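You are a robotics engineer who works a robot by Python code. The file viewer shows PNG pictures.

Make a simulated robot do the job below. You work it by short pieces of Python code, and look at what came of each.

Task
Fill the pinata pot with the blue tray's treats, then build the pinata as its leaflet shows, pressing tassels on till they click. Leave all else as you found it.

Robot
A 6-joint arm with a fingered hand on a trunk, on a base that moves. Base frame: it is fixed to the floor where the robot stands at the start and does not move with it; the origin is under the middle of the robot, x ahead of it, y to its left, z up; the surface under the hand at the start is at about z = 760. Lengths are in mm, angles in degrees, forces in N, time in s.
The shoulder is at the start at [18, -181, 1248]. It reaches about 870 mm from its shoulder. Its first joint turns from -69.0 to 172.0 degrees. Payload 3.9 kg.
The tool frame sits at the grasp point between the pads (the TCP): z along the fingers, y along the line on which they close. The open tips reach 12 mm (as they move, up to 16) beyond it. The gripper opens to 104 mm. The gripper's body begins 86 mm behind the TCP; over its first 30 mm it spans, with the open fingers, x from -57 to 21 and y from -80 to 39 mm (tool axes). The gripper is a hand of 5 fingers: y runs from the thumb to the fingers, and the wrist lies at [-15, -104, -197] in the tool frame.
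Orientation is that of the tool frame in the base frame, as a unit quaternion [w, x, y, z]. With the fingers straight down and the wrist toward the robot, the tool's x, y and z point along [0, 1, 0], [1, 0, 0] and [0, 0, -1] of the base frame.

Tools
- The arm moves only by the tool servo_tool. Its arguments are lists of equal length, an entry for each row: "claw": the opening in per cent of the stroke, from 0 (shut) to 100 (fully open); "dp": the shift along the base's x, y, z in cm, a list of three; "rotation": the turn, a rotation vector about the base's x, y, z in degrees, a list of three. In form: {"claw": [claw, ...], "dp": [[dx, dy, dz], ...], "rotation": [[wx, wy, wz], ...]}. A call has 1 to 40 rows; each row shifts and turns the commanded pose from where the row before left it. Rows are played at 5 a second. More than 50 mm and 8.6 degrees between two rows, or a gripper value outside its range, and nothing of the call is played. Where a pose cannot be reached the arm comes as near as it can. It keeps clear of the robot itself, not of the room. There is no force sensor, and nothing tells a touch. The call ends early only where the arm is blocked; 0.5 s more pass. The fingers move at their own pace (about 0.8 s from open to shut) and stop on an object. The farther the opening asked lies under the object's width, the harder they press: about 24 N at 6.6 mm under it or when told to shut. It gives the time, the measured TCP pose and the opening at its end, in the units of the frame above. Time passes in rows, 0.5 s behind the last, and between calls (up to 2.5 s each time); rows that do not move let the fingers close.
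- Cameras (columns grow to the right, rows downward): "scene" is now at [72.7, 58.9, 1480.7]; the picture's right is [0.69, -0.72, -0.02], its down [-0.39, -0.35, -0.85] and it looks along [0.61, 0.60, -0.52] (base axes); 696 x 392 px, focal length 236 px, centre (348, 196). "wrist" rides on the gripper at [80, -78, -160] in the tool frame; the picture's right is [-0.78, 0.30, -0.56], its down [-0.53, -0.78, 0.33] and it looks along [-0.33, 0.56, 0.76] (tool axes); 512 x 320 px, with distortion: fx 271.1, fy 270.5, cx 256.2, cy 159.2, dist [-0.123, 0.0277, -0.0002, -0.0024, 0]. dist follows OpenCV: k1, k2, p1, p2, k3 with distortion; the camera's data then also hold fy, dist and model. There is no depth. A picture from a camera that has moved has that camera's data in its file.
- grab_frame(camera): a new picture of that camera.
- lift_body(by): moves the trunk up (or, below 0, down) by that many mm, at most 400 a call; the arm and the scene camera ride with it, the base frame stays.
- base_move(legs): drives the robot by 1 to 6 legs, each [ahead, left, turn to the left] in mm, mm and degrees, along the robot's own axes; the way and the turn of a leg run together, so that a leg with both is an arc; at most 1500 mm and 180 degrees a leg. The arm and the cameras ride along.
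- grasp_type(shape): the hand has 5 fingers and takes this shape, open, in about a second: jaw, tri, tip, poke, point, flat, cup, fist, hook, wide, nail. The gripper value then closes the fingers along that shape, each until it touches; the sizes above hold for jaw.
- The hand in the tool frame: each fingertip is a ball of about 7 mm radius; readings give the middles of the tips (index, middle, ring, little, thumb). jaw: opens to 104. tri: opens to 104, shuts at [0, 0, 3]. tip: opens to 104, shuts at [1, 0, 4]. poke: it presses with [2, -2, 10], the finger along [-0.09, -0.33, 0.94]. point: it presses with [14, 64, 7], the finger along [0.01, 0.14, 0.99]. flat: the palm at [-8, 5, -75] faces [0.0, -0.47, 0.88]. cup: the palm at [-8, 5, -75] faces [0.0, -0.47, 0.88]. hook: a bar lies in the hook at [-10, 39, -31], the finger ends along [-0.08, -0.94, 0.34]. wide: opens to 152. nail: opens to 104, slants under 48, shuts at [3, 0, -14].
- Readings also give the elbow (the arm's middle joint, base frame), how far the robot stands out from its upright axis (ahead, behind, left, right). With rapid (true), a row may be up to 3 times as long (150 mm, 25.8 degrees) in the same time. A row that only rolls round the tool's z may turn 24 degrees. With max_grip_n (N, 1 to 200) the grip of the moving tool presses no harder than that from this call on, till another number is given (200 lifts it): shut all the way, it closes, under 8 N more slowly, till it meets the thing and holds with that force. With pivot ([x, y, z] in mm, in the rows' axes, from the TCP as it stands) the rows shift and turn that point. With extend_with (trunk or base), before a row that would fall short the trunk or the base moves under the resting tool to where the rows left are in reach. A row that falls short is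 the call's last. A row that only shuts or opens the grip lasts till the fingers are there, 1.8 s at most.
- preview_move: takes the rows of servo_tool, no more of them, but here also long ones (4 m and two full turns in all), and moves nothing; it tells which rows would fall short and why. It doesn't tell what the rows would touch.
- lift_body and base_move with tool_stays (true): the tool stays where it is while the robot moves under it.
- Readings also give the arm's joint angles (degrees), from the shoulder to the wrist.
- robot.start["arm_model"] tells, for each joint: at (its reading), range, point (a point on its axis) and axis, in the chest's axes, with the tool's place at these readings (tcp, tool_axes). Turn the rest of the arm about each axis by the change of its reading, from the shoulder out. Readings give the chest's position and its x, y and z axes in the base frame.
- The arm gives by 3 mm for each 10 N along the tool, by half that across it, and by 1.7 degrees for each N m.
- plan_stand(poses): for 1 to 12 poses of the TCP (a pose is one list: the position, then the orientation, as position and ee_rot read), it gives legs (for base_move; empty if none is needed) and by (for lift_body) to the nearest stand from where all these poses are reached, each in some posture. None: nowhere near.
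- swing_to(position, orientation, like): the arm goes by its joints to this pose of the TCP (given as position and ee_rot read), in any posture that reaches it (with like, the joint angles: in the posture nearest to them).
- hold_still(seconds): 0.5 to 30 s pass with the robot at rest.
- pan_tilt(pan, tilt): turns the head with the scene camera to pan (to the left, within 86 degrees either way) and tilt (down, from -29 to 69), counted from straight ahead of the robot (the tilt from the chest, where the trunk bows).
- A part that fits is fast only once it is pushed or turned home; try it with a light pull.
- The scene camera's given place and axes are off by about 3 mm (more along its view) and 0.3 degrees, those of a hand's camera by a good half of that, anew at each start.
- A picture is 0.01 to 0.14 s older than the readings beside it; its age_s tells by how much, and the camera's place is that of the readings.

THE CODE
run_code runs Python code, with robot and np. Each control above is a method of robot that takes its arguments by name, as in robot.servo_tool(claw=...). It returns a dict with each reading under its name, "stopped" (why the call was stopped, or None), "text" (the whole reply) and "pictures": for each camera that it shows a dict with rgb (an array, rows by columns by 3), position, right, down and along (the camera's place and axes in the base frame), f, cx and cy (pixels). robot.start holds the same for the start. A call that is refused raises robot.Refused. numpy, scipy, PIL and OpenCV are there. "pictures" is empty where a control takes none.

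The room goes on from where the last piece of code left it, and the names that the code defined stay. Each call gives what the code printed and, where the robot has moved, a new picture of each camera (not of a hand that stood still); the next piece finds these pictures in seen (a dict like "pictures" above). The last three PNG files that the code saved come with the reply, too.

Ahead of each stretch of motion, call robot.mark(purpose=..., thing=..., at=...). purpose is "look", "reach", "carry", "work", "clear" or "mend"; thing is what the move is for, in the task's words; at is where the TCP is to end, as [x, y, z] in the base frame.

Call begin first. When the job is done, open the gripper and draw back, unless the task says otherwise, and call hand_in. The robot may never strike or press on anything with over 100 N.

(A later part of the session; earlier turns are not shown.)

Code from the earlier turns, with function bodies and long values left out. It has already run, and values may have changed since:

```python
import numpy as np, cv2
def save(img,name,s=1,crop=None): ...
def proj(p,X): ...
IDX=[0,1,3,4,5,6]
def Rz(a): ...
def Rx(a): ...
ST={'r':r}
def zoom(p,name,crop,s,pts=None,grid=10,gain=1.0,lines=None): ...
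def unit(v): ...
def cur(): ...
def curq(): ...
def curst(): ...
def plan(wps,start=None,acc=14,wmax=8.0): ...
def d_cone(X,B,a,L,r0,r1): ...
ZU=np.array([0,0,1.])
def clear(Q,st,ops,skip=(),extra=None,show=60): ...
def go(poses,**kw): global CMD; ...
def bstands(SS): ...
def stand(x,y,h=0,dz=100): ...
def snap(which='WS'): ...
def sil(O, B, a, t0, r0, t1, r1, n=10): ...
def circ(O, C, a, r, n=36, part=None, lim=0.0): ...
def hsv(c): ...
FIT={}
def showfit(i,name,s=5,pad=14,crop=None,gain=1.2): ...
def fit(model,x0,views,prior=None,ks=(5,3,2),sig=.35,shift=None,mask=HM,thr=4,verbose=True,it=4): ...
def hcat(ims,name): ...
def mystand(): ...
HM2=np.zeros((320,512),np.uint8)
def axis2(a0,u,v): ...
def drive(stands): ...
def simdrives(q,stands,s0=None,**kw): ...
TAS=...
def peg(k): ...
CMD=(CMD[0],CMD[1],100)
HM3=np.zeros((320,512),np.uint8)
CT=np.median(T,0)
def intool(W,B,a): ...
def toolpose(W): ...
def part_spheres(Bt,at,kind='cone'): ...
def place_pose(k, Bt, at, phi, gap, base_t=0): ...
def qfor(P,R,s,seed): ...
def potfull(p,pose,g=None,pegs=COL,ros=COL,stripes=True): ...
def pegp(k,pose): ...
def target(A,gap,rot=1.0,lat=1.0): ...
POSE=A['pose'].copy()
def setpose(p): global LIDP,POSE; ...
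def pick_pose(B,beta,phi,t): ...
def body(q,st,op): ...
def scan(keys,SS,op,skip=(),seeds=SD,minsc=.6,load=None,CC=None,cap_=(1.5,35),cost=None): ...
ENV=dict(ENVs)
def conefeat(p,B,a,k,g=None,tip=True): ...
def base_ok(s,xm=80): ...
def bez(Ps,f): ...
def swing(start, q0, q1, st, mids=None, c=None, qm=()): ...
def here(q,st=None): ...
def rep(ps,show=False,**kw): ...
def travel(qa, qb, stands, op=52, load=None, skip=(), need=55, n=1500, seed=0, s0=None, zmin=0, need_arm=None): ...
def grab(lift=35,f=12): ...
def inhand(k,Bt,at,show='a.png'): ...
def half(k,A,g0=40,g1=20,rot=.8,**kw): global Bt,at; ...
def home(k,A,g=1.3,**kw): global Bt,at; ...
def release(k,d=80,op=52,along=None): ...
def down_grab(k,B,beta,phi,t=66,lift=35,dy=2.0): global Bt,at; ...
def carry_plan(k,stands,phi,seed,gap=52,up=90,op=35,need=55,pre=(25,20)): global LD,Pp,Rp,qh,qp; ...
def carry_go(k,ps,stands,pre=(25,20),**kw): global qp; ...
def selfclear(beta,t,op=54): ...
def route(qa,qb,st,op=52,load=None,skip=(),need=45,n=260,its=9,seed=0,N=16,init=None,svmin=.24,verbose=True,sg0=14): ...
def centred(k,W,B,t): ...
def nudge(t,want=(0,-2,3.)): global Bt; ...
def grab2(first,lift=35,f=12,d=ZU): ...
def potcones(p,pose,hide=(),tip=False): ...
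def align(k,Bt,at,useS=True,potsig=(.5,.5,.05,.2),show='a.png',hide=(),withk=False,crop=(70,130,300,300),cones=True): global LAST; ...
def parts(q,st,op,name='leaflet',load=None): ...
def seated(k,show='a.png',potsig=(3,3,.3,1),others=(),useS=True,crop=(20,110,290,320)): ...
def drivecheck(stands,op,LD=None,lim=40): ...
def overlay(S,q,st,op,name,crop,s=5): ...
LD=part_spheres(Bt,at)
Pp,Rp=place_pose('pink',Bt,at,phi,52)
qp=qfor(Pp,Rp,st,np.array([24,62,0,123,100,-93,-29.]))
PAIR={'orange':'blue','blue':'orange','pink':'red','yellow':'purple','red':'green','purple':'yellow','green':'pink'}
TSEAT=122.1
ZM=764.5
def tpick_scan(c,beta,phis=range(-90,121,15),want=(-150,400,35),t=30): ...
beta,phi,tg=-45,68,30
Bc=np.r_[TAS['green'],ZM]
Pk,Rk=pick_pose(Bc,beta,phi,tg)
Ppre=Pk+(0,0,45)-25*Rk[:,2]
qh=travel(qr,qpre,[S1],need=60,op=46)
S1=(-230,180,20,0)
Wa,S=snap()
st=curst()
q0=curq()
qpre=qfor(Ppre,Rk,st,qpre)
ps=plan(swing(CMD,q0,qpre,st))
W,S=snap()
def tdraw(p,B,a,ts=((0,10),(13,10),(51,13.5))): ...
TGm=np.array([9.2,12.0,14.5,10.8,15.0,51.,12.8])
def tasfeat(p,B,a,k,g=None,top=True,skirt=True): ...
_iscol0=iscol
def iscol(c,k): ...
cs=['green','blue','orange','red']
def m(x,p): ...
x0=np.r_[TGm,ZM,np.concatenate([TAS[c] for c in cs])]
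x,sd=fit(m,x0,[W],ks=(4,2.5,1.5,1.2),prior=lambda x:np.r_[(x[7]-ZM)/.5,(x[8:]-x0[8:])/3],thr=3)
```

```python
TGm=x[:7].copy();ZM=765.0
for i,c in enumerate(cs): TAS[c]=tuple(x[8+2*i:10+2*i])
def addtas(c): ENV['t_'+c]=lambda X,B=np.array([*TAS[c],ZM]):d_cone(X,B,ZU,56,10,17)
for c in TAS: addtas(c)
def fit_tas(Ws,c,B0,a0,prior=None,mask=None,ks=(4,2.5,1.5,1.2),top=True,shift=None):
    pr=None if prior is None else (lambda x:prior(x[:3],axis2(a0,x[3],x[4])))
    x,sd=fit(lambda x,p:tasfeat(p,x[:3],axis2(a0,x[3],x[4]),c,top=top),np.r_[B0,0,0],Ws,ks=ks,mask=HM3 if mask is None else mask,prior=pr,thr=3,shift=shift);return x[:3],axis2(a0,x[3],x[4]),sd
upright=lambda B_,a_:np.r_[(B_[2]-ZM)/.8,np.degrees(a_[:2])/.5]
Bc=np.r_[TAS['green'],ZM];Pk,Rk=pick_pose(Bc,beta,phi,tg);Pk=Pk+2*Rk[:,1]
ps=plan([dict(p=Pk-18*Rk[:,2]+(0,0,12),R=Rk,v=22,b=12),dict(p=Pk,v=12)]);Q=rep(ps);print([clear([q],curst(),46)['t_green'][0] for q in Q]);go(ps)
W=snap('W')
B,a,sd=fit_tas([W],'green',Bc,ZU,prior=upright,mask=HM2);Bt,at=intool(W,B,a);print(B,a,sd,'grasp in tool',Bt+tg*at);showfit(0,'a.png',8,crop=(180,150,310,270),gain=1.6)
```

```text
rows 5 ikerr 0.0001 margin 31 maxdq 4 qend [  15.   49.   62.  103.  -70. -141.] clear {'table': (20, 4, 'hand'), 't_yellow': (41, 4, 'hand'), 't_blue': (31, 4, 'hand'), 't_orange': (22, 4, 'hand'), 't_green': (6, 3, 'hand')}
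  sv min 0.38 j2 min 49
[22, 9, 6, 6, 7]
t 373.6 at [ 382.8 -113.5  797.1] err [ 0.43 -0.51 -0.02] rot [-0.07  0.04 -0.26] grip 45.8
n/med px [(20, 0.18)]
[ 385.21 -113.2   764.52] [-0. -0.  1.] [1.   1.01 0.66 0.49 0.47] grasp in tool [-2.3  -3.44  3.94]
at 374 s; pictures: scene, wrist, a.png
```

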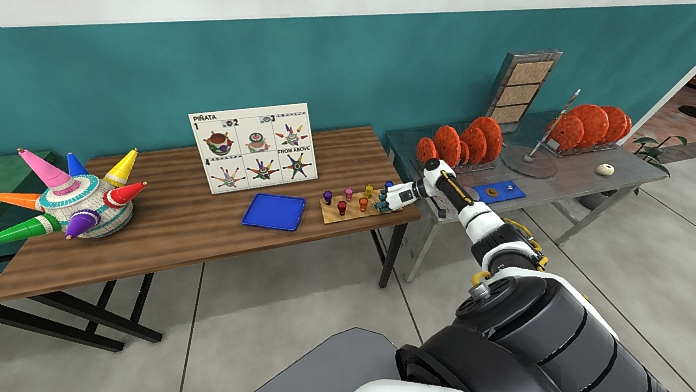

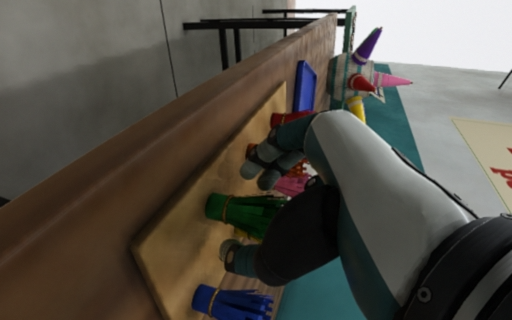

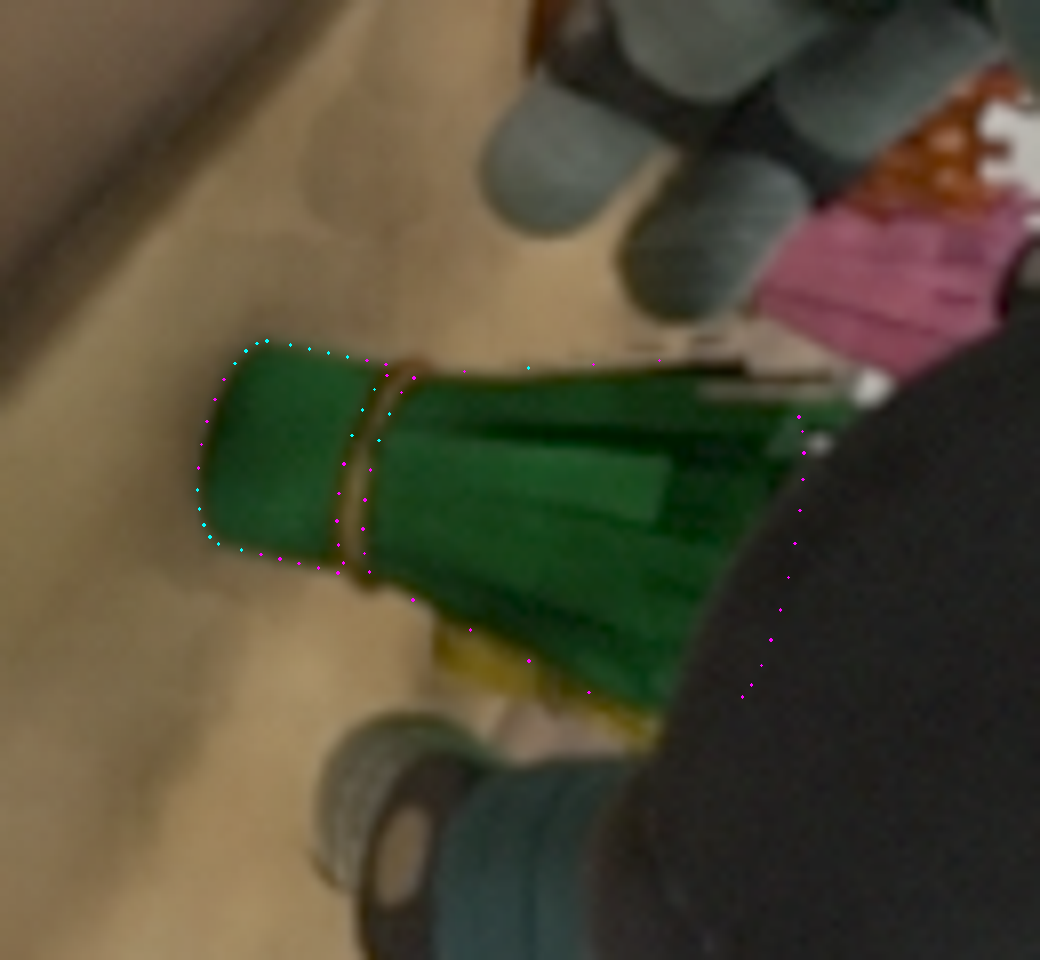

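```python
def iscol(c,k):
    if k=='any': return np.ones(len(c),bool)
    if k is not None and k.startswith('T'):
        h,s,v=hsv(c).T;h=h*2
        a,b,sm,vm={'red':(340,11,150,14),'orange':(12,30,185,28),'yellow':(41,64,170,25),'green':(90,160,130,7),'blue':(208,250,110,12),'purple':(250,300,90,10),'pink':(305,352,70,30)}[k[1:]]
        return (((h>=a)&(h<=b)) if a<b else ((h>=a)|(h<=b)))&(s>sm)&(v>vm)
    return _iscol0(c,k)
_tf=tasfeat
def tasfeat(p,B,a,k,g=None,top=True,skirt=True): return _tf(p,B,a,'T'+k,g,top,skirt)
robot.mark(purpose='carry',thing='green tassel onto the red cone',at=[float(v) for v in peg('red')[0]+152*peg('red')[1]])
grab2(nudge(tg),lift=35,f=12);ENV.pop('t_green')
W=snap('W');P,R=toolpose(W)
zoom(W,'a.png',(180,130,340,290),6,pts=np.vstack(tdraw(W,P+R@Bt,R@at)),gain=1.7)
```

```text
t 376.7 at [ 382.9 -113.5  831.7] err [-2.14  0.01 -0.43] rot [-0.07  0.04 -0.26] grip 12.6
[[9.0, 12.3, 4.1], [-9.2, 9.6, 4.0], [-24.5, -4.4, -64.5], [-36.9, -4.9, -70.2], [-0.8, -17.7, 3.2]]
at 377 s; pictures: scene, wrist, a.png
```

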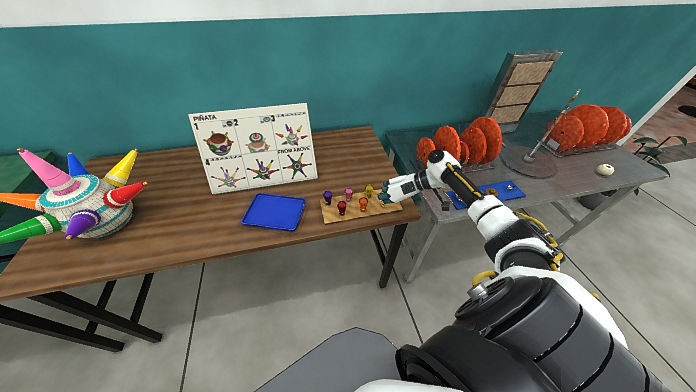

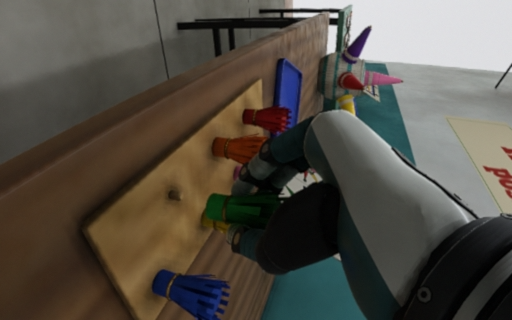

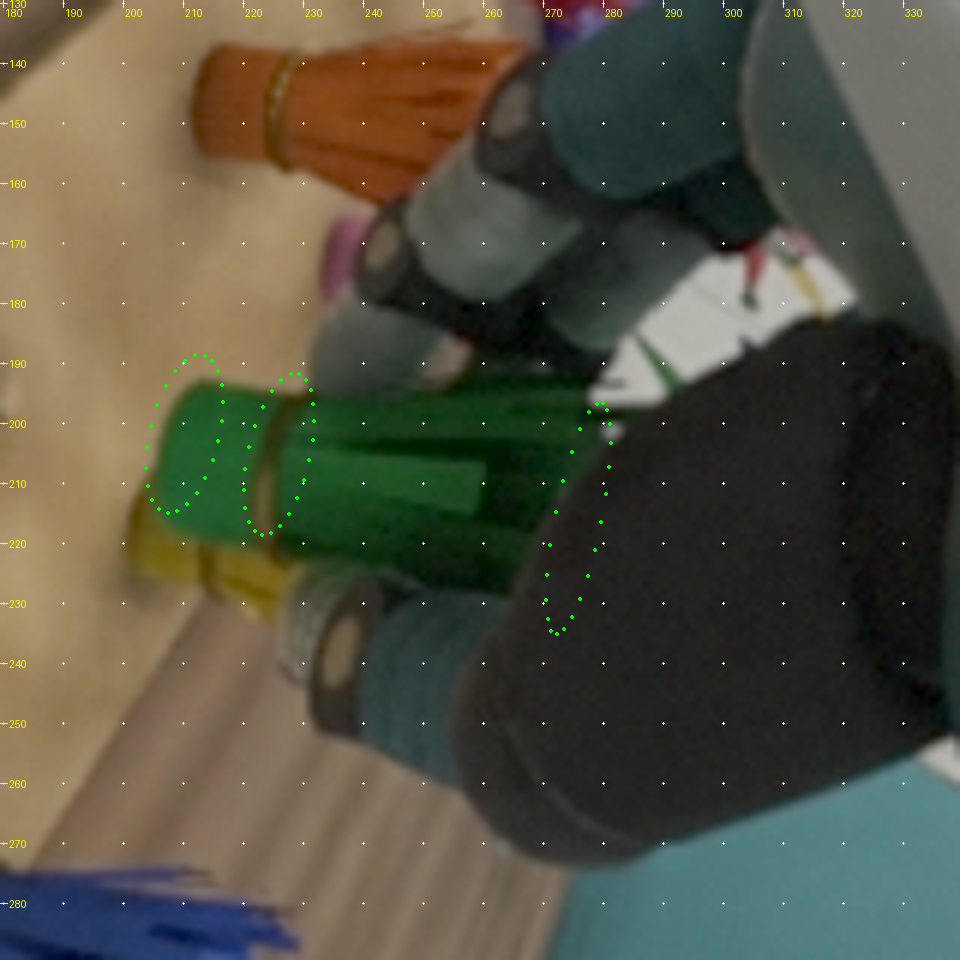

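```python
import cv2
HM4=np.zeros((320,512),np.uint8)
cv2.fillPoly(HM4,[np.array([(229,197),(229,186),(237,168),(258,146),(275,125),(310,105),(345,105),(511,210),(511,319),(345,319),(338,258),(285,277),(262,273),(252,260),(229,253),(224,240),(224,226),(231,220),(245,222),(262,226),(268,212),(276,198),(250,194)],np.int32)],1)
def tip_r(Bt,at):
    T=np.array(ST['r']['fingertips'])[[0,1,4]];d=T-Bt;t=d@at;return t.round(1),(np.linalg.norm(d-np.outer(t,at),axis=1)-7).round(1)
def tas_inhand(c,Bt,at,W=None,show='a.png',sig=(2,2,2),sa=5):
    W=snap('W') if W is None else W;P,R=toolpose(W)
    B,a,sd=fit_tas([W],c,P+R@Bt,R@at,mask=HM4,top=False,ks=(6,4,2,1.5),prior=lambda B_,a_:np.r_[R.T@(B_+30*a_-P-R@(Bt+30*at))/sig,np.degrees(np.cross(a_,R@at))/sa])
    b,c_=intool(W,B,a);print('in tool',b,c_.round(3).tolist(),'turned %.1f'%np.degrees(np.arccos(c_@at)),'grasp',b+30*c_,'sd',sd,'tips t,r',tip_r(b,c_))
    if show: showfit(0,show,10,crop=(190,170,290,245),gain=1.7)
    return b,c_
print(Bt,at);Bt0,at0=Bt.copy(),at.copy()
b,c_=tas_inhand('green',Bt,at,W)
```

```text
[20.46 -2.01 23.62] [-0.7   0.   -0.71]
n/med px [(38, 0.17)]
in tool [17.38 -3.05 25.78] [-0.64, -0.018, -0.769] turned 5.1 grasp [-1.81 -3.59  2.72] sd [0.95 0.92 0.72 1.14 1.16] tips t,r (array([21.7, 33.5, 29.2]), array([10.4,  7.8,  7.1]))
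at 377 s; pictures: a.png
```

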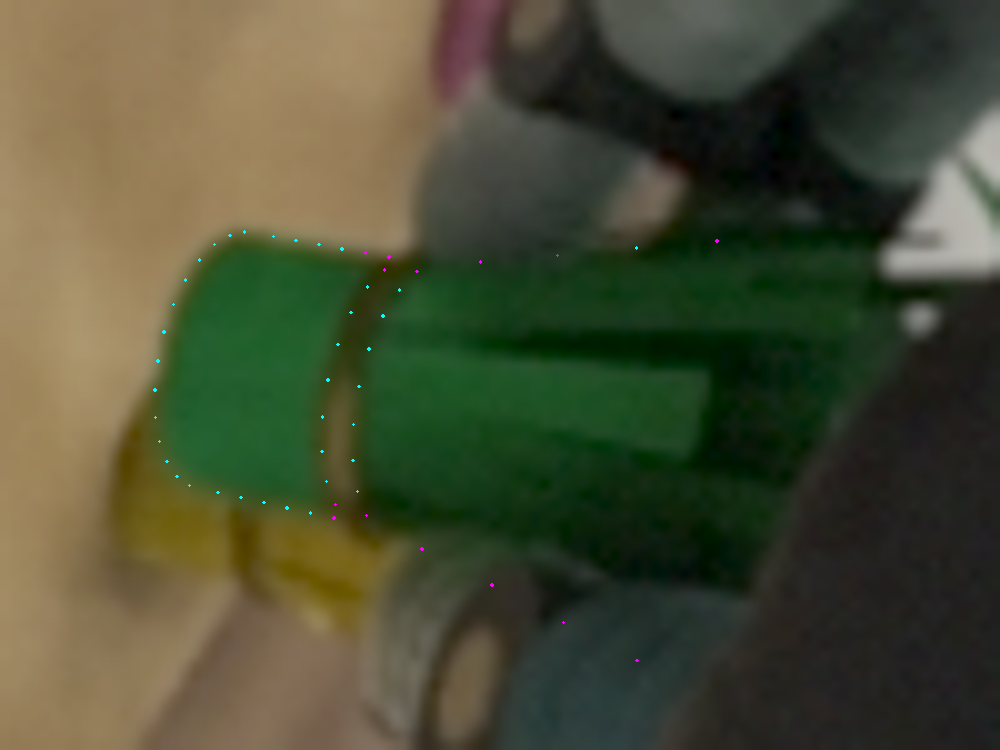

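```python
Bt,at=b,c_
S=snap('S');s_=mystand();SCAM=Rz(-s_[2])@(S['position']-[s_[0],s_[1],s_[3]])
def views(k,q,S_,op=20):
    O=Rz(S_[2])@SCAM+[S_[0],S_[1],S_[3]];st_=stand(*S_);Sp,nh=body(q,st_,op);B,a=peg(k);P,R=here(q,st_);Wc=P+R@CT
    occ=[]
    for X in (P+R@(Bt+5*at),B+a*115):
        e=X-O;L=np.linalg.norm(e);e/=L;d=Sp[:,:3]-O;t=d@e;m=(t<L-10)&(t>120);occ.append(round(float((np.linalg.norm(d-np.outer(t,e),axis=1)-Sp[:,3])[m].min())))
    X=B+a*130;u=O-X;v=Wc-X;el=np.degrees(np.arccos(unit(u)@a));u=unit(u-(u@a)*a);v=unit(v-(v@a)*a)
    return 'free %s between %.0f scene-axis %.0f dist %.0f'%(occ,np.degrees(np.arccos(u@v)),el,np.linalg.norm(O-X))
def tplace_scan(k,SS,phis,want,n=1,cap_=(1.4,45),beta_keys=(0,50)):
    CC=bstands(SS)
    for ph in phis:
        keys=[place_pose(k,Bt,at,ph,g,TSEAT) for g in beta_keys]
        o=scan(keys,SS,45,skip=('tassels','c_'+k),CC=CC,cap_=cap_,cost=lambda s:.0002*np.hypot(s[0]-want[0],s[1]-want[1])+.002*abs(s[2]-want[2]))
        for r in o[:n]:
            if r[0]>.5: print(ph,r,views(k,qfor(*place_pose(k,Bt,at,ph,14,TSEAT),r[4],np.insert(np.array(r[5],float),2,0)),r[4]))
SS=[(x,y,h,0) for x in range(-240,61,30) for y in range(400,801,50) for h in (10,20,30,40,50)];SS=[s for s in SS if base_ok(s)]
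tplace_scan('red',SS,(15,30,45,60,75,90),(0,600,30),n=2)
```

```text
15 (0.95, 1.39, 105, 'pegs', (-150, 800, 30, 0), [27, 49, 84, 53, -93, 59]) free [14, 39] between 59 scene-axis 80 dist 790
15 (0.93, 1.41, 105, 'pegs', (-240, 650, 40, 0), [48, 36, 58, 33, -91, 55]) free [11, 35] between 66 scene-axis 71 dist 845
30 (0.97, 1.53, 105, 'pegs', (-120, 700, 30, 0), [20, 37, 104, 36, -90, 63]) free [12, 36] between 44 scene-axis 73 dist 756
30 (0.97, 1.45, 105, 'pegs', (-150, 650, 30, 0), [31, 25, 93, 25, -93, 56]) free [11, 34] between 47 scene-axis 69 dist 776
45 (0.98, 1.73, 105, 'pegs', (-90, 600, 30, 0), [20, 13, 111, 9, -88, 50]) free [6, 21] between 29 scene-axis 65 dist 735
45 (0.98, 1.51, 105, 'pegs', (-90, 550, 30, 0), [24, 3, 105, 0, -88, 46]) free [-1, 10] between 31 scene-axis 61 dist 740
60 (0.98, 1.53, 105, 'pegs', (-90, 600, 30, 0), [13, 13, 115, 6, -74, 42]) free [6, 20] between 14 scene-axis 65 dist 735
60 (0.98, 1.44, 105, 'pegs', (-90, 550, 30, 0), [18, 2, 110, -3, -74, 37]) free [-14, 0] between 16 scene-axis 61 dist 740
75 (0.98, 1.45, 105, 'pegs', (-90, 600, 30, 0), [6, 13, 117, 5, -57, 34]) free [-9, 7] between 1 scene-axis 65 dist 735
75 (0.98, 1.43, 105, 'pegs', (-90, 550, 30, 0), [11, 2, 113, -2, -58, 27]) free [-22, -7] between 1 scene-axis 61 dist 740
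90 (0.98, 1.53, 105, 'pegs', (-90, 600, 30, 0), [0, 15, 116, 6, -39, 25]) free [17, 35] between 16 scene-axis 65 dist 735
90 (0.98, 1.53, 105, 'pegs', (-90, 550, 30, 0), [5, 3, 113, 2, -42, 17]) free [16, 27] between 14 scene-axis 61 dist 740
at 377 s; pictures: none, as the robot has not moved
```

```python
def tcarry_plan(k,stands,phi,seed,gap=32,up=70,op=20,need=55,useroute=False):
    global Pp,Rp,qp,qh,LD
    LD=part_spheres(Bt,at,'tassel');st=curst();q0=curq();S1=stands[-1]
    Pp,Rp=place_pose(k,Bt,at,phi,gap,TSEAT);qp=qfor(Pp,Rp,S1,np.insert(np.array(seed,float),2,0));print('qp',qp[IDX].round(),Pp)
    qu=qfor(CMD[0]+(0,0,40),CMD[1],st,q0)
    qh=travel(qu,qp,stands,op=op,load=LD,need=need);simdrives(qh,stands,op=op,extra=LD)
    if useroute: wp=[dict(p=CMD[0]+(0,0,40),b=15)]+swing((CMD[0]+(0,0,40),CMD[1],0),qu,qh,st,qm=route(qu,qh,st,op=op,load=LD,n=150,its=6))
    else: wp=swing(CMD,q0,qh,st,mids=[CMD[0]+(0,0,up)])
    ps=plan(wp);Q=rep(ps,extra=LD)
    Ph,Rh=here(qh,stand(*S1));ap=peg(k)[1]
    ps2=plan(swing((Ph,Rh,0),qh,qp,stand(*S1),mids=[Pp+35*ap]),start=(Ph,Rh,0));rep(ps2,q=qh,st=stand(*S1),extra=LD)
    return ps
stands=[(-140,770,28,0)];phi=18
ps=tcarry_plan('red',stands,phi,[27,45,88,48,-93,59])
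```

```text
qp [ 26.  48.  89.  52. -94.  60.] [511.99 594.85 952.47]
travel [ 14.  56.  89.  65. -67.  -9.] cost 665 clear 59 sv 0.42 here [ 389. -130.  910.] there [522. 553. 908.]
drive {'t_yellow': (67, 'load'), 't_orange': (59, 'load'), 't_pink': (60, 'load'), 't_purple': (59, 'load'), 't_red': (63, 'load'), 'c_red': (60, 'hand')} maxx -140 legs 553 tcp end [521.99 552.83 907.67]
rows 15 ikerr 0.0001 margin 39 maxdq 12 qend [ 14.  56.  89.  65. -67.  -9.] clear {'table': (40, 0, 'load'), 't_yellow': (36, 0, 'load'), 't_blue': (38, 0, 'load'), 't_orange': (44, 0, 'hand')}
  sv min 0.41 j2 min 54
rows 12 ikerr 0.0002 margin 21 maxdq 8 qend [ 26.  48.  89.  52. -94.  60.] clear {'c_red': (22, 11, 'load')}
  sv min 0.40 j2 min 48
at 377 s; pictures: none, as the robot has not moved
```

```python
HT=118.86
def talign(k,Bt,at,useS=True,potsig=(2,2,.1,.5),show='a.png',held=True,sig=(1.2,1.2,1.2),sa=2,crop=(120,150,300,270),pics=None,mask=None,quiet=False):
    global LAST
    c=PAIR[k];W,S=snap() if pics is None else pics;W['mask']=HM4 if mask is None else mask
    P,R=toolpose(W);B0=P+R@Bt;a0=R@at;Bk0,ak0=peg(k);Bk0=Bk0+3.0*ak0
    def m(x,p):
        w='dist' in p
        F=potfull(p,x[5:9],pegs=[],ros=[])+potcones(p,x[5:9],(k,))
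        F+=conefeat(p,x[9:12],axis2(ak0,x[12],x[13]),k,tip=w)
        T=tasfeat(p,x[:3],axis2(a0,x[3],x[4]),c,top=False)
        return F+(T if w else T[:2]+T[4:])
    def pr(x):
        a=axis2(a0,x[3],x[4]);d=R.T@(x[:3]+30*a-B0-30*a0);Bp,ap=pegp(k,x[5:9]);e=x[9:12]-Bp-3.0*ap;ea=e@ap
        return np.r_[(x[5:9]-POSE)/potsig,d/sig,x[3:5]/sa,(e-ea*ap)/.5,ea/1.,np.degrees(np.cross(axis2(ak0,x[12],x[13]),ap))/.6]
    x,sd=fit(m,np.r_[B0,0,0,POSE,Bk0,0,0],[W,S] if useS else [W],shift=(.9,.1),ks=(5,3,2,1.5),prior=pr,thr=3,verbose=not quiet)
    B=x[:3];a=axis2(a0,x[3],x[4]);ap=axis2(ak0,x[12],x[13]);Bp=x[9:12]+HT*ap;d=B-Bp;gap=d@ap;lat=d-gap*ap;tilt=np.degrees(np.cross(a,ap))
    cam=FIT['cams'][0];Bt2,at2=intool(cam,B,a);v=B-W['position'];v=unit(v-(v@ap)*ap);Ct,ct=intool(cam,Bp,ap)
    print('gap %.1f'%gap,'lat',lat,'|%.1f| (along view %.1f, across %.1f)'%(np.linalg.norm(lat),lat@v,lat@np.cross(ap,v)),'tilt %.1f'%np.linalg.norm(tilt),'pot',x[5:9],'in tool',Bt2,at2.round(3).tolist())
    LAST=dict(B=B,a=a,Bp=Bp,ap=ap,gap=gap,lat=lat,Bt=Bt2,at=at2,pose=x[5:9],W=W,S=S,cmd=CMD,Ct=Ct,ct=ct,v=v)
    if show:
        u=proj(S,Bp+10*ap);hcat([showfit(0,None,6,crop=crop,gain=1.5)]+([showfit(1,None,16,crop=(u[0]-24,u[1]-22,u[0]+24,u[1]+23))] if useS else []),show)
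    return LAST
def tcarry_go(k,ps,stands,**kw):
    global qp,Bt,at
    go(ps);drivecheck(stands,20,LD,35);drive([s[:3] for s in stands])
    st=curst();q0=curq();qp=qfor(Pp,Rp,st,qp);ap=peg(k)[1]
    ps=plan(swing(CMD,q0,qp,st,mids=[Pp+35*ap]));ps[-1]=(Pp,Rp,0);Q=rep(ps,extra=LD)
    m=clear(Q,st,20,extra=LD);assert not m or min(v[0] for v in m.values())>10,m
    go(ps)
    return talign(k,Bt,at,sig=(2,2,2),sa=4,**kw)
A=tcarry_go('red',ps,stands)
```

```text
t 380.2 at [ 390.8 -128.4  907.9] err [-0.68 -1.85 -0.67] rot [0.2  0.25 0.1 ] grip 13.3
drive clear {'t_yellow': 70, 't_blue': 83, 't_orange': 62, 't_pink': 64, 't_red': 65, 't_purple': 62, 'leaflet': 104, 'c_red': 59}
base [-137.8, 763.0, 28.2] tcp [525.5, 554.5, 908.5] t 384.0 grip 13.2
rows 12 ikerr 0.0001 margin 22 maxdq 8 qend [ 25.  48.  91.  53. -93.  61.] clear {'c_red': (22, 11, 'load')}
  sv min 0.40 j2 min 48
t 386.8 at [512.2 592.  952.2] err [ 0.21 -2.85 -0.27] rot [-0.07  0.14 -0.  ] grip 12.6
Traceback (most recent call last):
  File "code211", line 15, in talign
    x,sd=fit(m,np.r_[B0,0,0,POSE,Bk0,0,0],[W,S] if useS else [W],shift=(.9,.1),ks=(5,3,2,1.5),prior=pr,thr=3,verbose=not quiet)
         ~~~^^^^^^^^^^^^^^^^^^^^^^^^^^^^^^^^^^^^^^^^^^^^^^^^^^^^^^^^^^^^^^^^^^^^^^^^^^^^^^^^^^^^^^^^^^^^^^^^^^^^^^^^^^^^^^^^^^^
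  File "code47", line 8, in fit
    p=corr(views[i],S[i]);F=model(x,p);w='dist' in p;mk=p.get('mask',mask if w else None)
                            ~~~~~^^^^^
  File "code211", line 8, in m
    F=potfull(p,x[5:9],pegs=[],ros=[])+potcones(p,x[5:9],(k,))
      ~~~~~~~^^^^^^^^^^^^^^^^^^^^^^^^^
  File "code89", line 5, in potfull
    cx,cy,dz,az=pose;_,_,zr,rr,_,el,rb,zb,L,rp,rro=POTX;O=p['position'];F=[];O0=p['O0']
                                                                                ~^^^^^^
KeyError: 'O0'
at 387 s; pictures: scene, wrist
```

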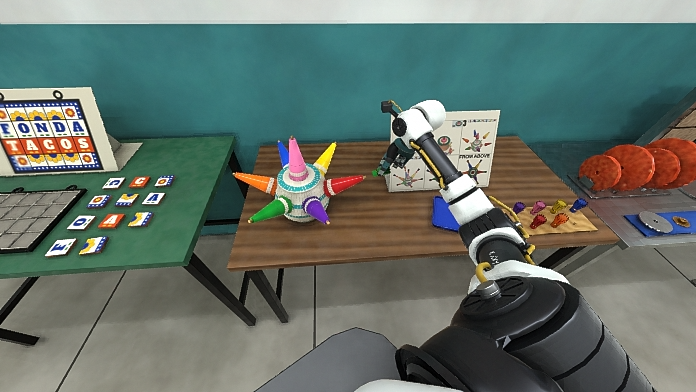

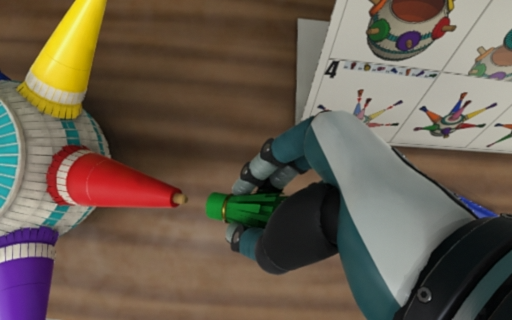

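```python
_snap0=snap
def snap(which='WS'):
    o=_snap0(which)
    for p in (o if isinstance(o,list) else [o]): p['O0']=p['position']
    return o
A=talign('red',Bt,at,sig=(2,2,2),sa=4)
```

```text
n/med px [(224, 0.16), (450, 0.16)]
gap 35.6 lat [0.81 0.04 0.25] |0.8| (along view -0.4, across 0.8) tilt 2.9 pot [532.63 858.43   0.01  24.02] in tool [17.86 -2.98 23.56] [-0.601, -0.029, -0.799]
at 387 s; pictures: a.png
```

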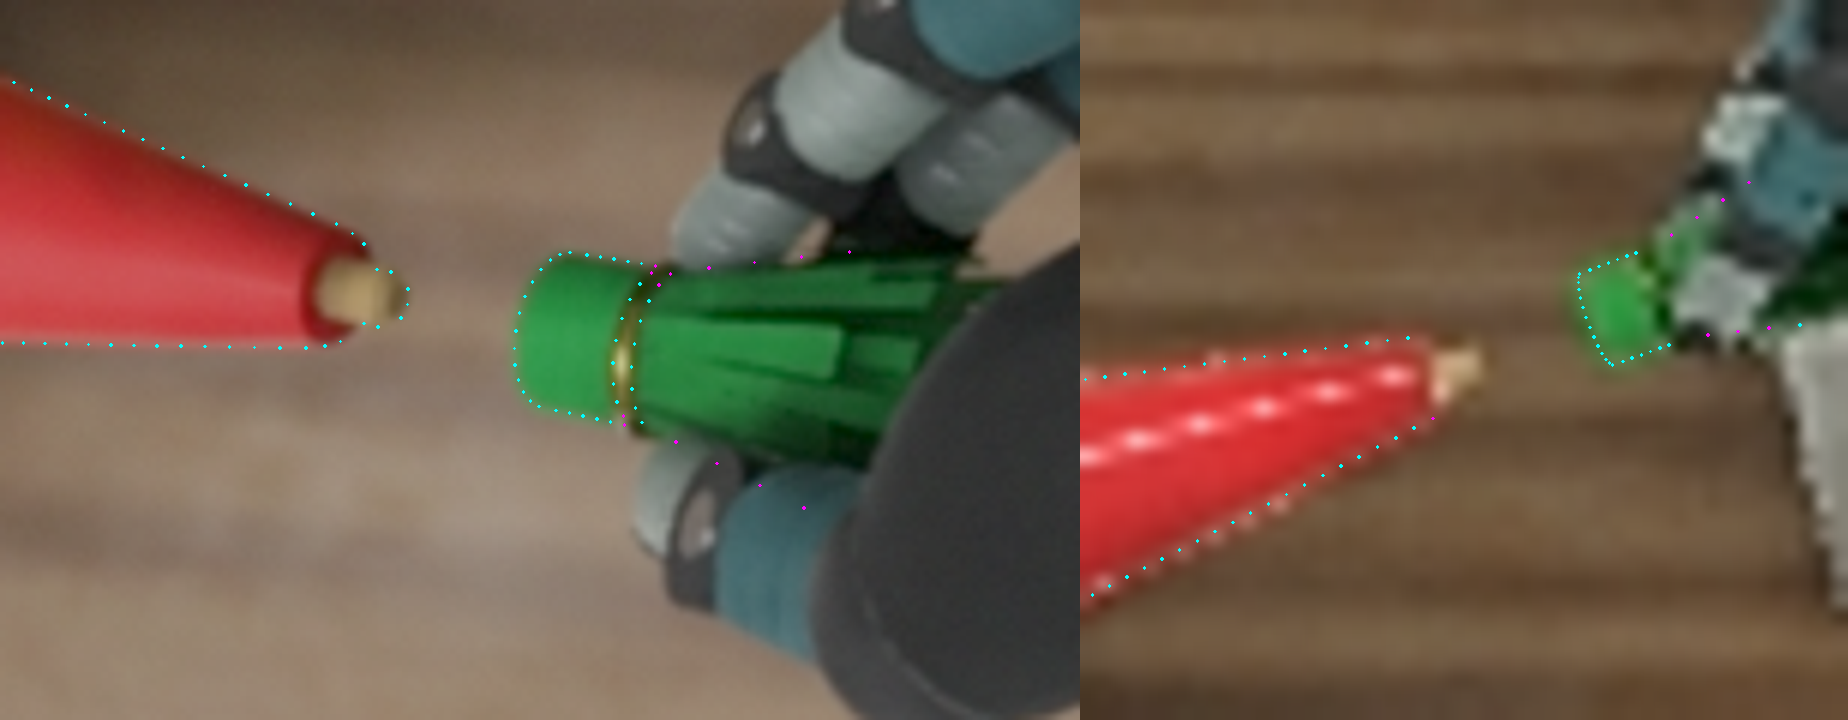

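```python
Bt,at=A['Bt'],A['at'];setpose((A['pose']+POSE)/2)
robot.mark(purpose='work',thing='press the green tassel onto the red cone',at=[float(v) for v in target(A,0,.7)[0]])
P1,R1=target(A,13.5,.7)
go(plan([dict(p=P1,R=R1,v=8)]))
A=talign('red',Bt,at)
print(ST['r']['fingertips'],tip_r(A['Bt'],A['at']))
```

```text
t 388.0 at [512.6 613.6 941.4] err [-0.14 -0.71 -0.57] rot [-0.3   0.21  0.2 ] grip 12.6
n/med px [(226, 0.17), (454, 0.15)]
gap 13.7 lat [ 0.27 -0.14 -0.25] |0.4| (along view 0.2, across 0.3) tilt 2.4 pot [532.57 858.71   0.01  24.16] in tool [17.77 -2.95 23.59] [-0.586, -0.041, -0.809]
[[8.4, 12.2, 3.8], [-9.1, 9.1, 4.3], [-24.9, -4.3, -66.3], [-36.9, -4.9, -70.2], [0.0, -18.1, 3.2]] (array([20.9, 30.9, 27.5]), array([9.5, 9.9, 7.3]))
at 388 s; pictures: scene, wrist, a.png
```

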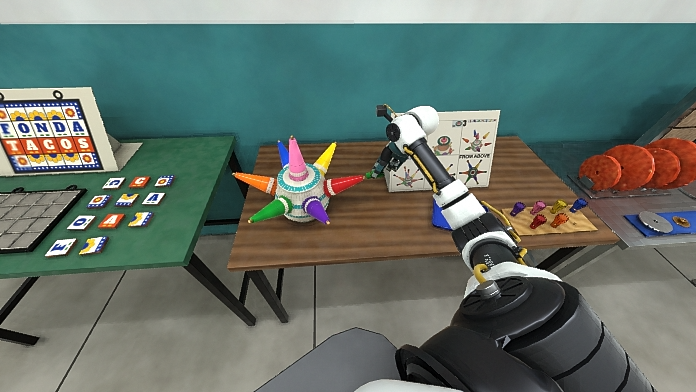

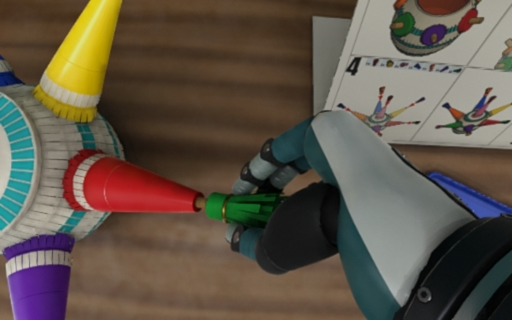

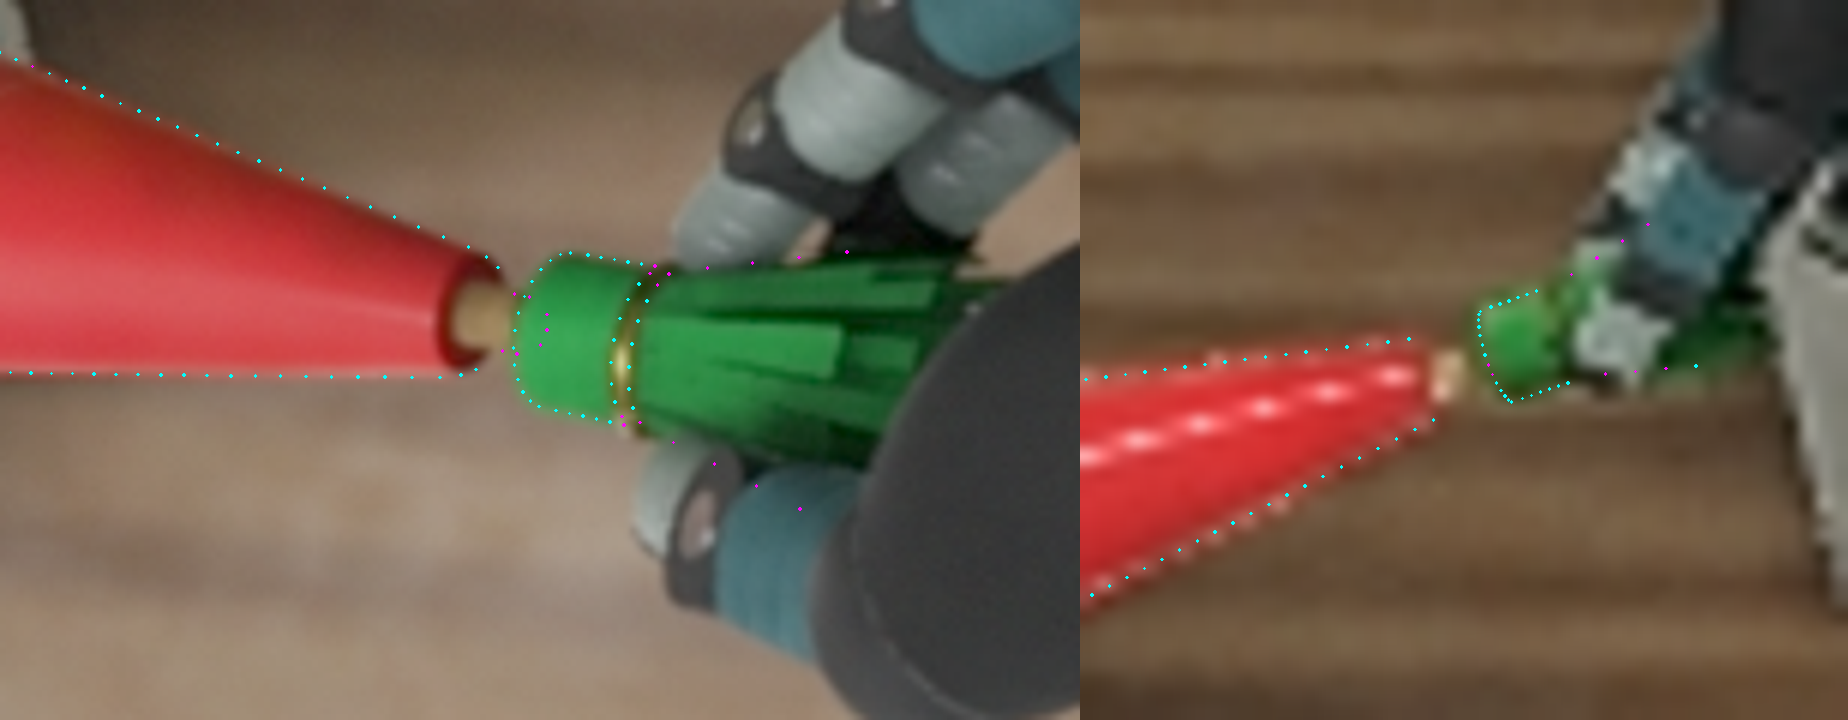

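```python
Bt,at=A['Bt'],unit(A['at']+at)
P1,R1=target(A,3,.3,.7)
go(plan([dict(p=P1,R=R1,v=4)]))
A=talign('red',Bt,at)
print(ST['r']['fingertips'],'cone end in tool',A['Ct'])
```

```text
t 388.9 at [515.2 621.7 937.5] err [ 1.75 -2.22  0.21] rot [ 0.12 -0.27 -0.34] grip 12.6
n/med px [(225, 0.15), (457, 0.17)]
gap 3.0 lat [ 0.29 -0.12 -0.2 ] |0.4| (along view 0.2, across 0.3) tilt 1.0 pot [532.62 858.08   0.01  24.11] in tool [17.68 -2.89 23.84] [-0.589, -0.038, -0.807]
[[8.4, 12.2, 3.8], [-9.1, 9.1, 4.3], [-24.9, -4.3, -66.3], [-36.9, -4.9, -70.2], [0.0, -18.1, 3.2]] cone end in tool [19.52 -3.19 26.24]
at 389 s; pictures: scene, wrist, a.png
```

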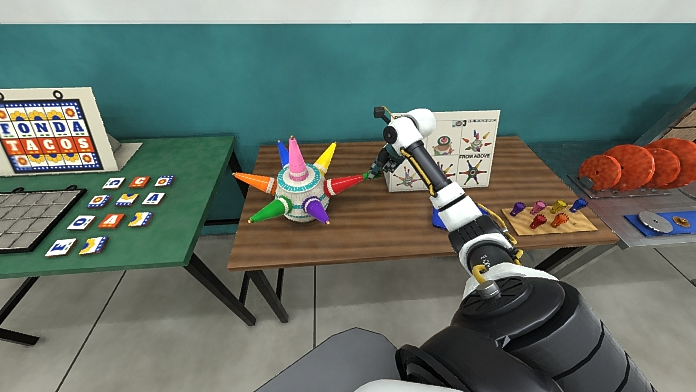

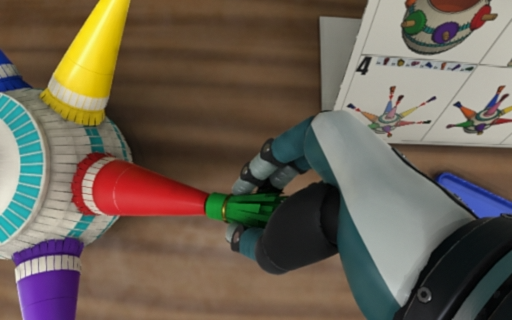

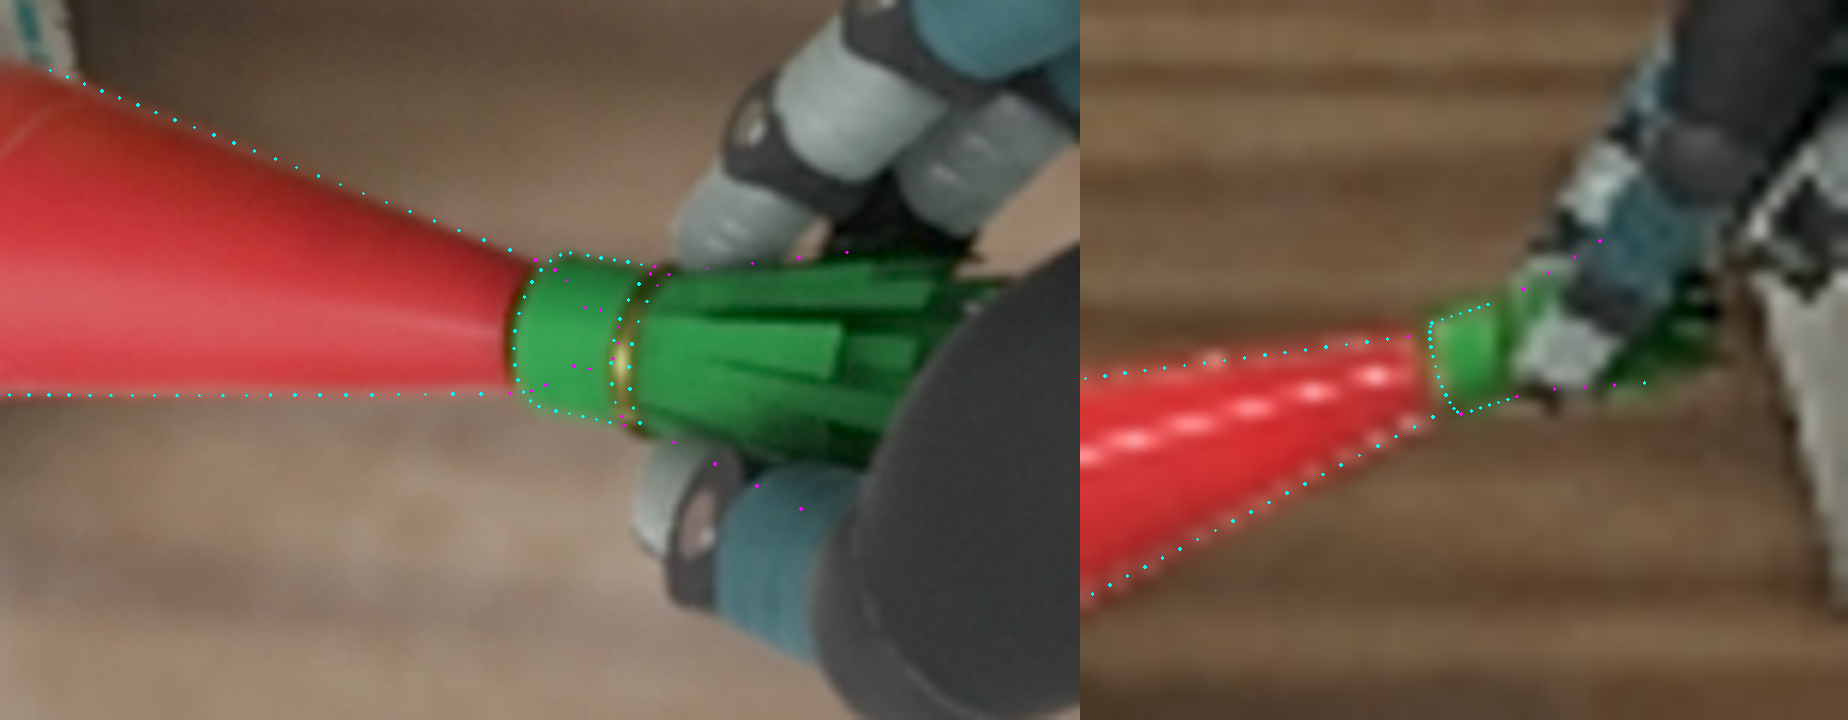

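```python
AX=A['ap'].copy();G0=A['gap'];PC0=CMD[0].copy();S0=A['S'];W0=A['W']
def press(k,g,v=3,**kw):
    # command the collar to gap g, counted from the last free measurement
    go(plan([dict(p=PC0+(g-G0)*AX,v=v)]))
    A=talign(k,Bt,at,**kw);print('commanded',g,'held back %.1f'%((cur()[0]-CMD[0])@AX),ST['r']['fingertips'][:2],ST['r']['fingertips'][4],'cone end in tool',A['Ct'])
    return A
A=press('red',-1.5)
```

```text
t 389.5 at [513.8 625.3 936.4] err [-0.05 -2.69  1.02] rot [ 0.06  0.02 -0.41] grip 12.5
n/med px [(224, 0.17), (456, 0.15)]
gap 0.5 lat [-0.19 -0.11 -0.27] |0.3| (along view 0.3, across -0.1) tilt 1.8 pot [532.84 858.68  -0.    24.16] in tool [17.03 -2.87 23.85] [-0.574, -0.03, -0.818]
commanded -1.5 held back 2.9 [[8.4, 12.2, 3.8], [-9.1, 9.1, 4.3]] [0.0, -18.1, 3.2] cone end in tool [17.64 -2.86 24.08]
at 390 s; pictures: scene, wrist, a.png
```

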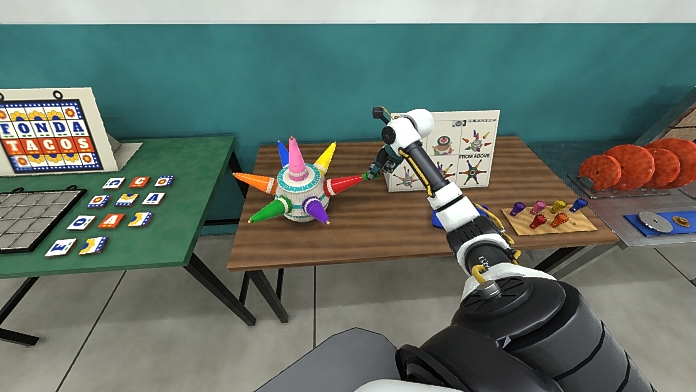

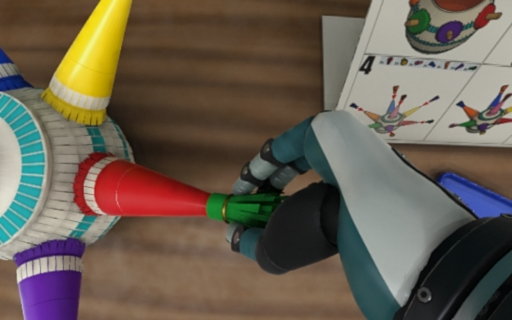

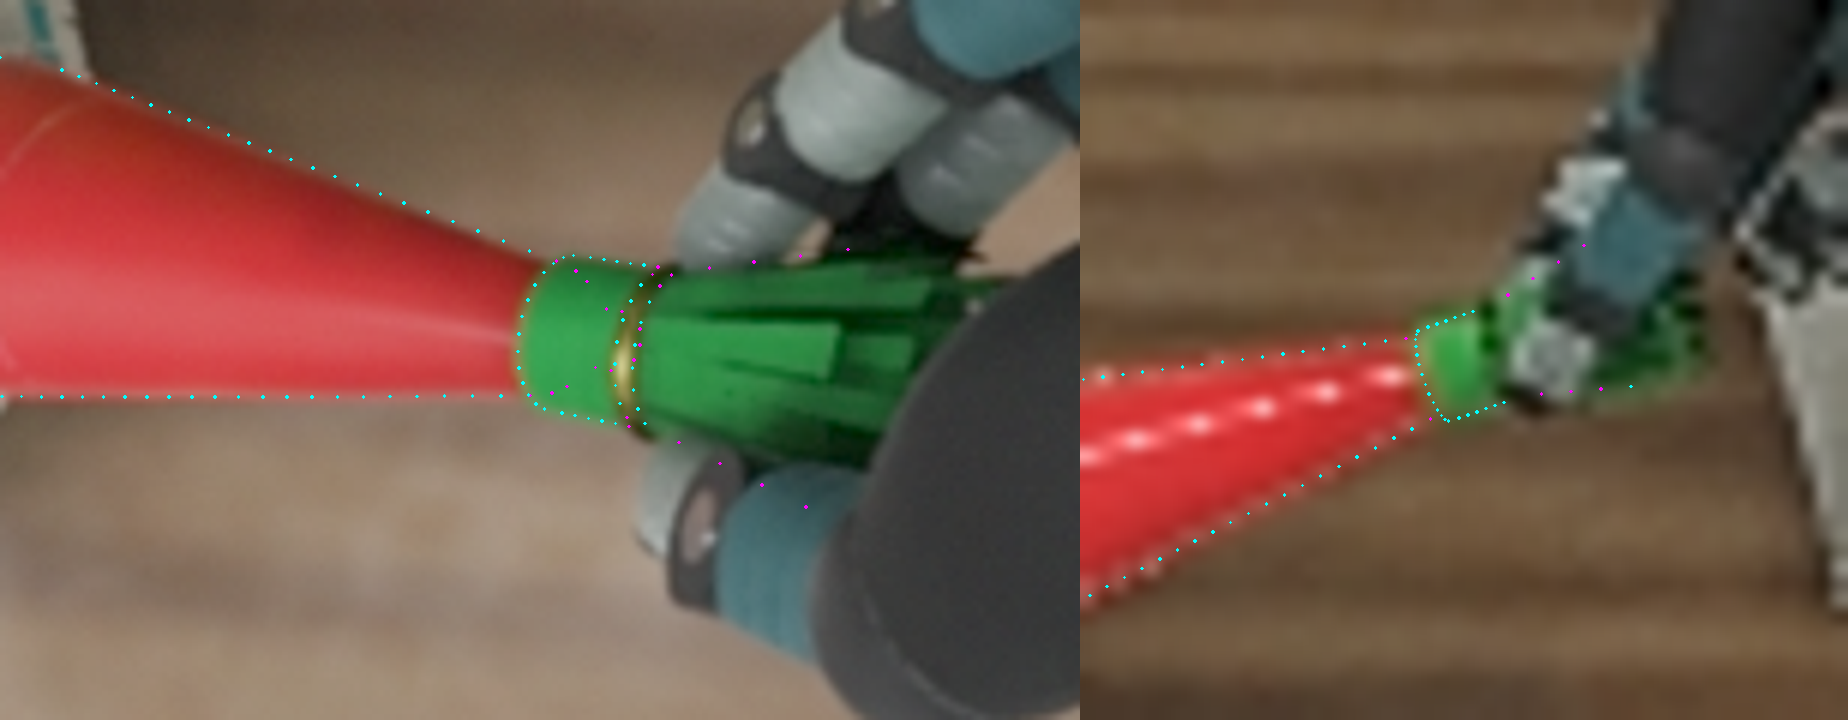

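```python
A1=A
A=press('red',-4.5)
def potmove(Sa,Sb):
    # shift of the pot between two head pictures from the same stand
    o=[]
    for S_ in (Sa,Sb):
        x,sd=fit(lambda x,p:potcones(p,x),POSE,[dict(S_,position=Sa['position'],right=Sa['right'],down=Sa['down'],along=Sa['along'])],ks=(2,1.5),prior=lambda x:(x-POSE)/[9,9,.01,3],verbose=False);o.append(x)
    return o[1]-o[0]
print('pot moved',potmove(S0,A1['S']),potmove(S0,A['S']))
```

```text
t 390.1 at [514.  625.8 936. ] err [-0.12 -4.9   1.89] rot [-0.06 -0.19 -0.45] grip 12.8
n/med px [(225, 0.18), (444, 0.14)]
gap 0.2 lat [ 0.25 -0.15 -0.26] |0.4| (along view 0.3, across 0.3) tilt 1.8 pot [533.95 858.8   -0.    24.19] in tool [16.84 -3.21 23.1 ] [-0.58, -0.01, -0.815]
commanded -4.5 held back 5.2 [[8.4, 12.2, 3.8], [-9.1, 9.1, 4.3]] [0.0, -18.1, 3.2] cone end in tool [17.06 -3.58 23.21]
pot moved [-0.18  0.3  -0.    0.01] [-0.11  0.68 -0.    0.  ]
at 390 s; pictures: scene, wrist, a.png
```

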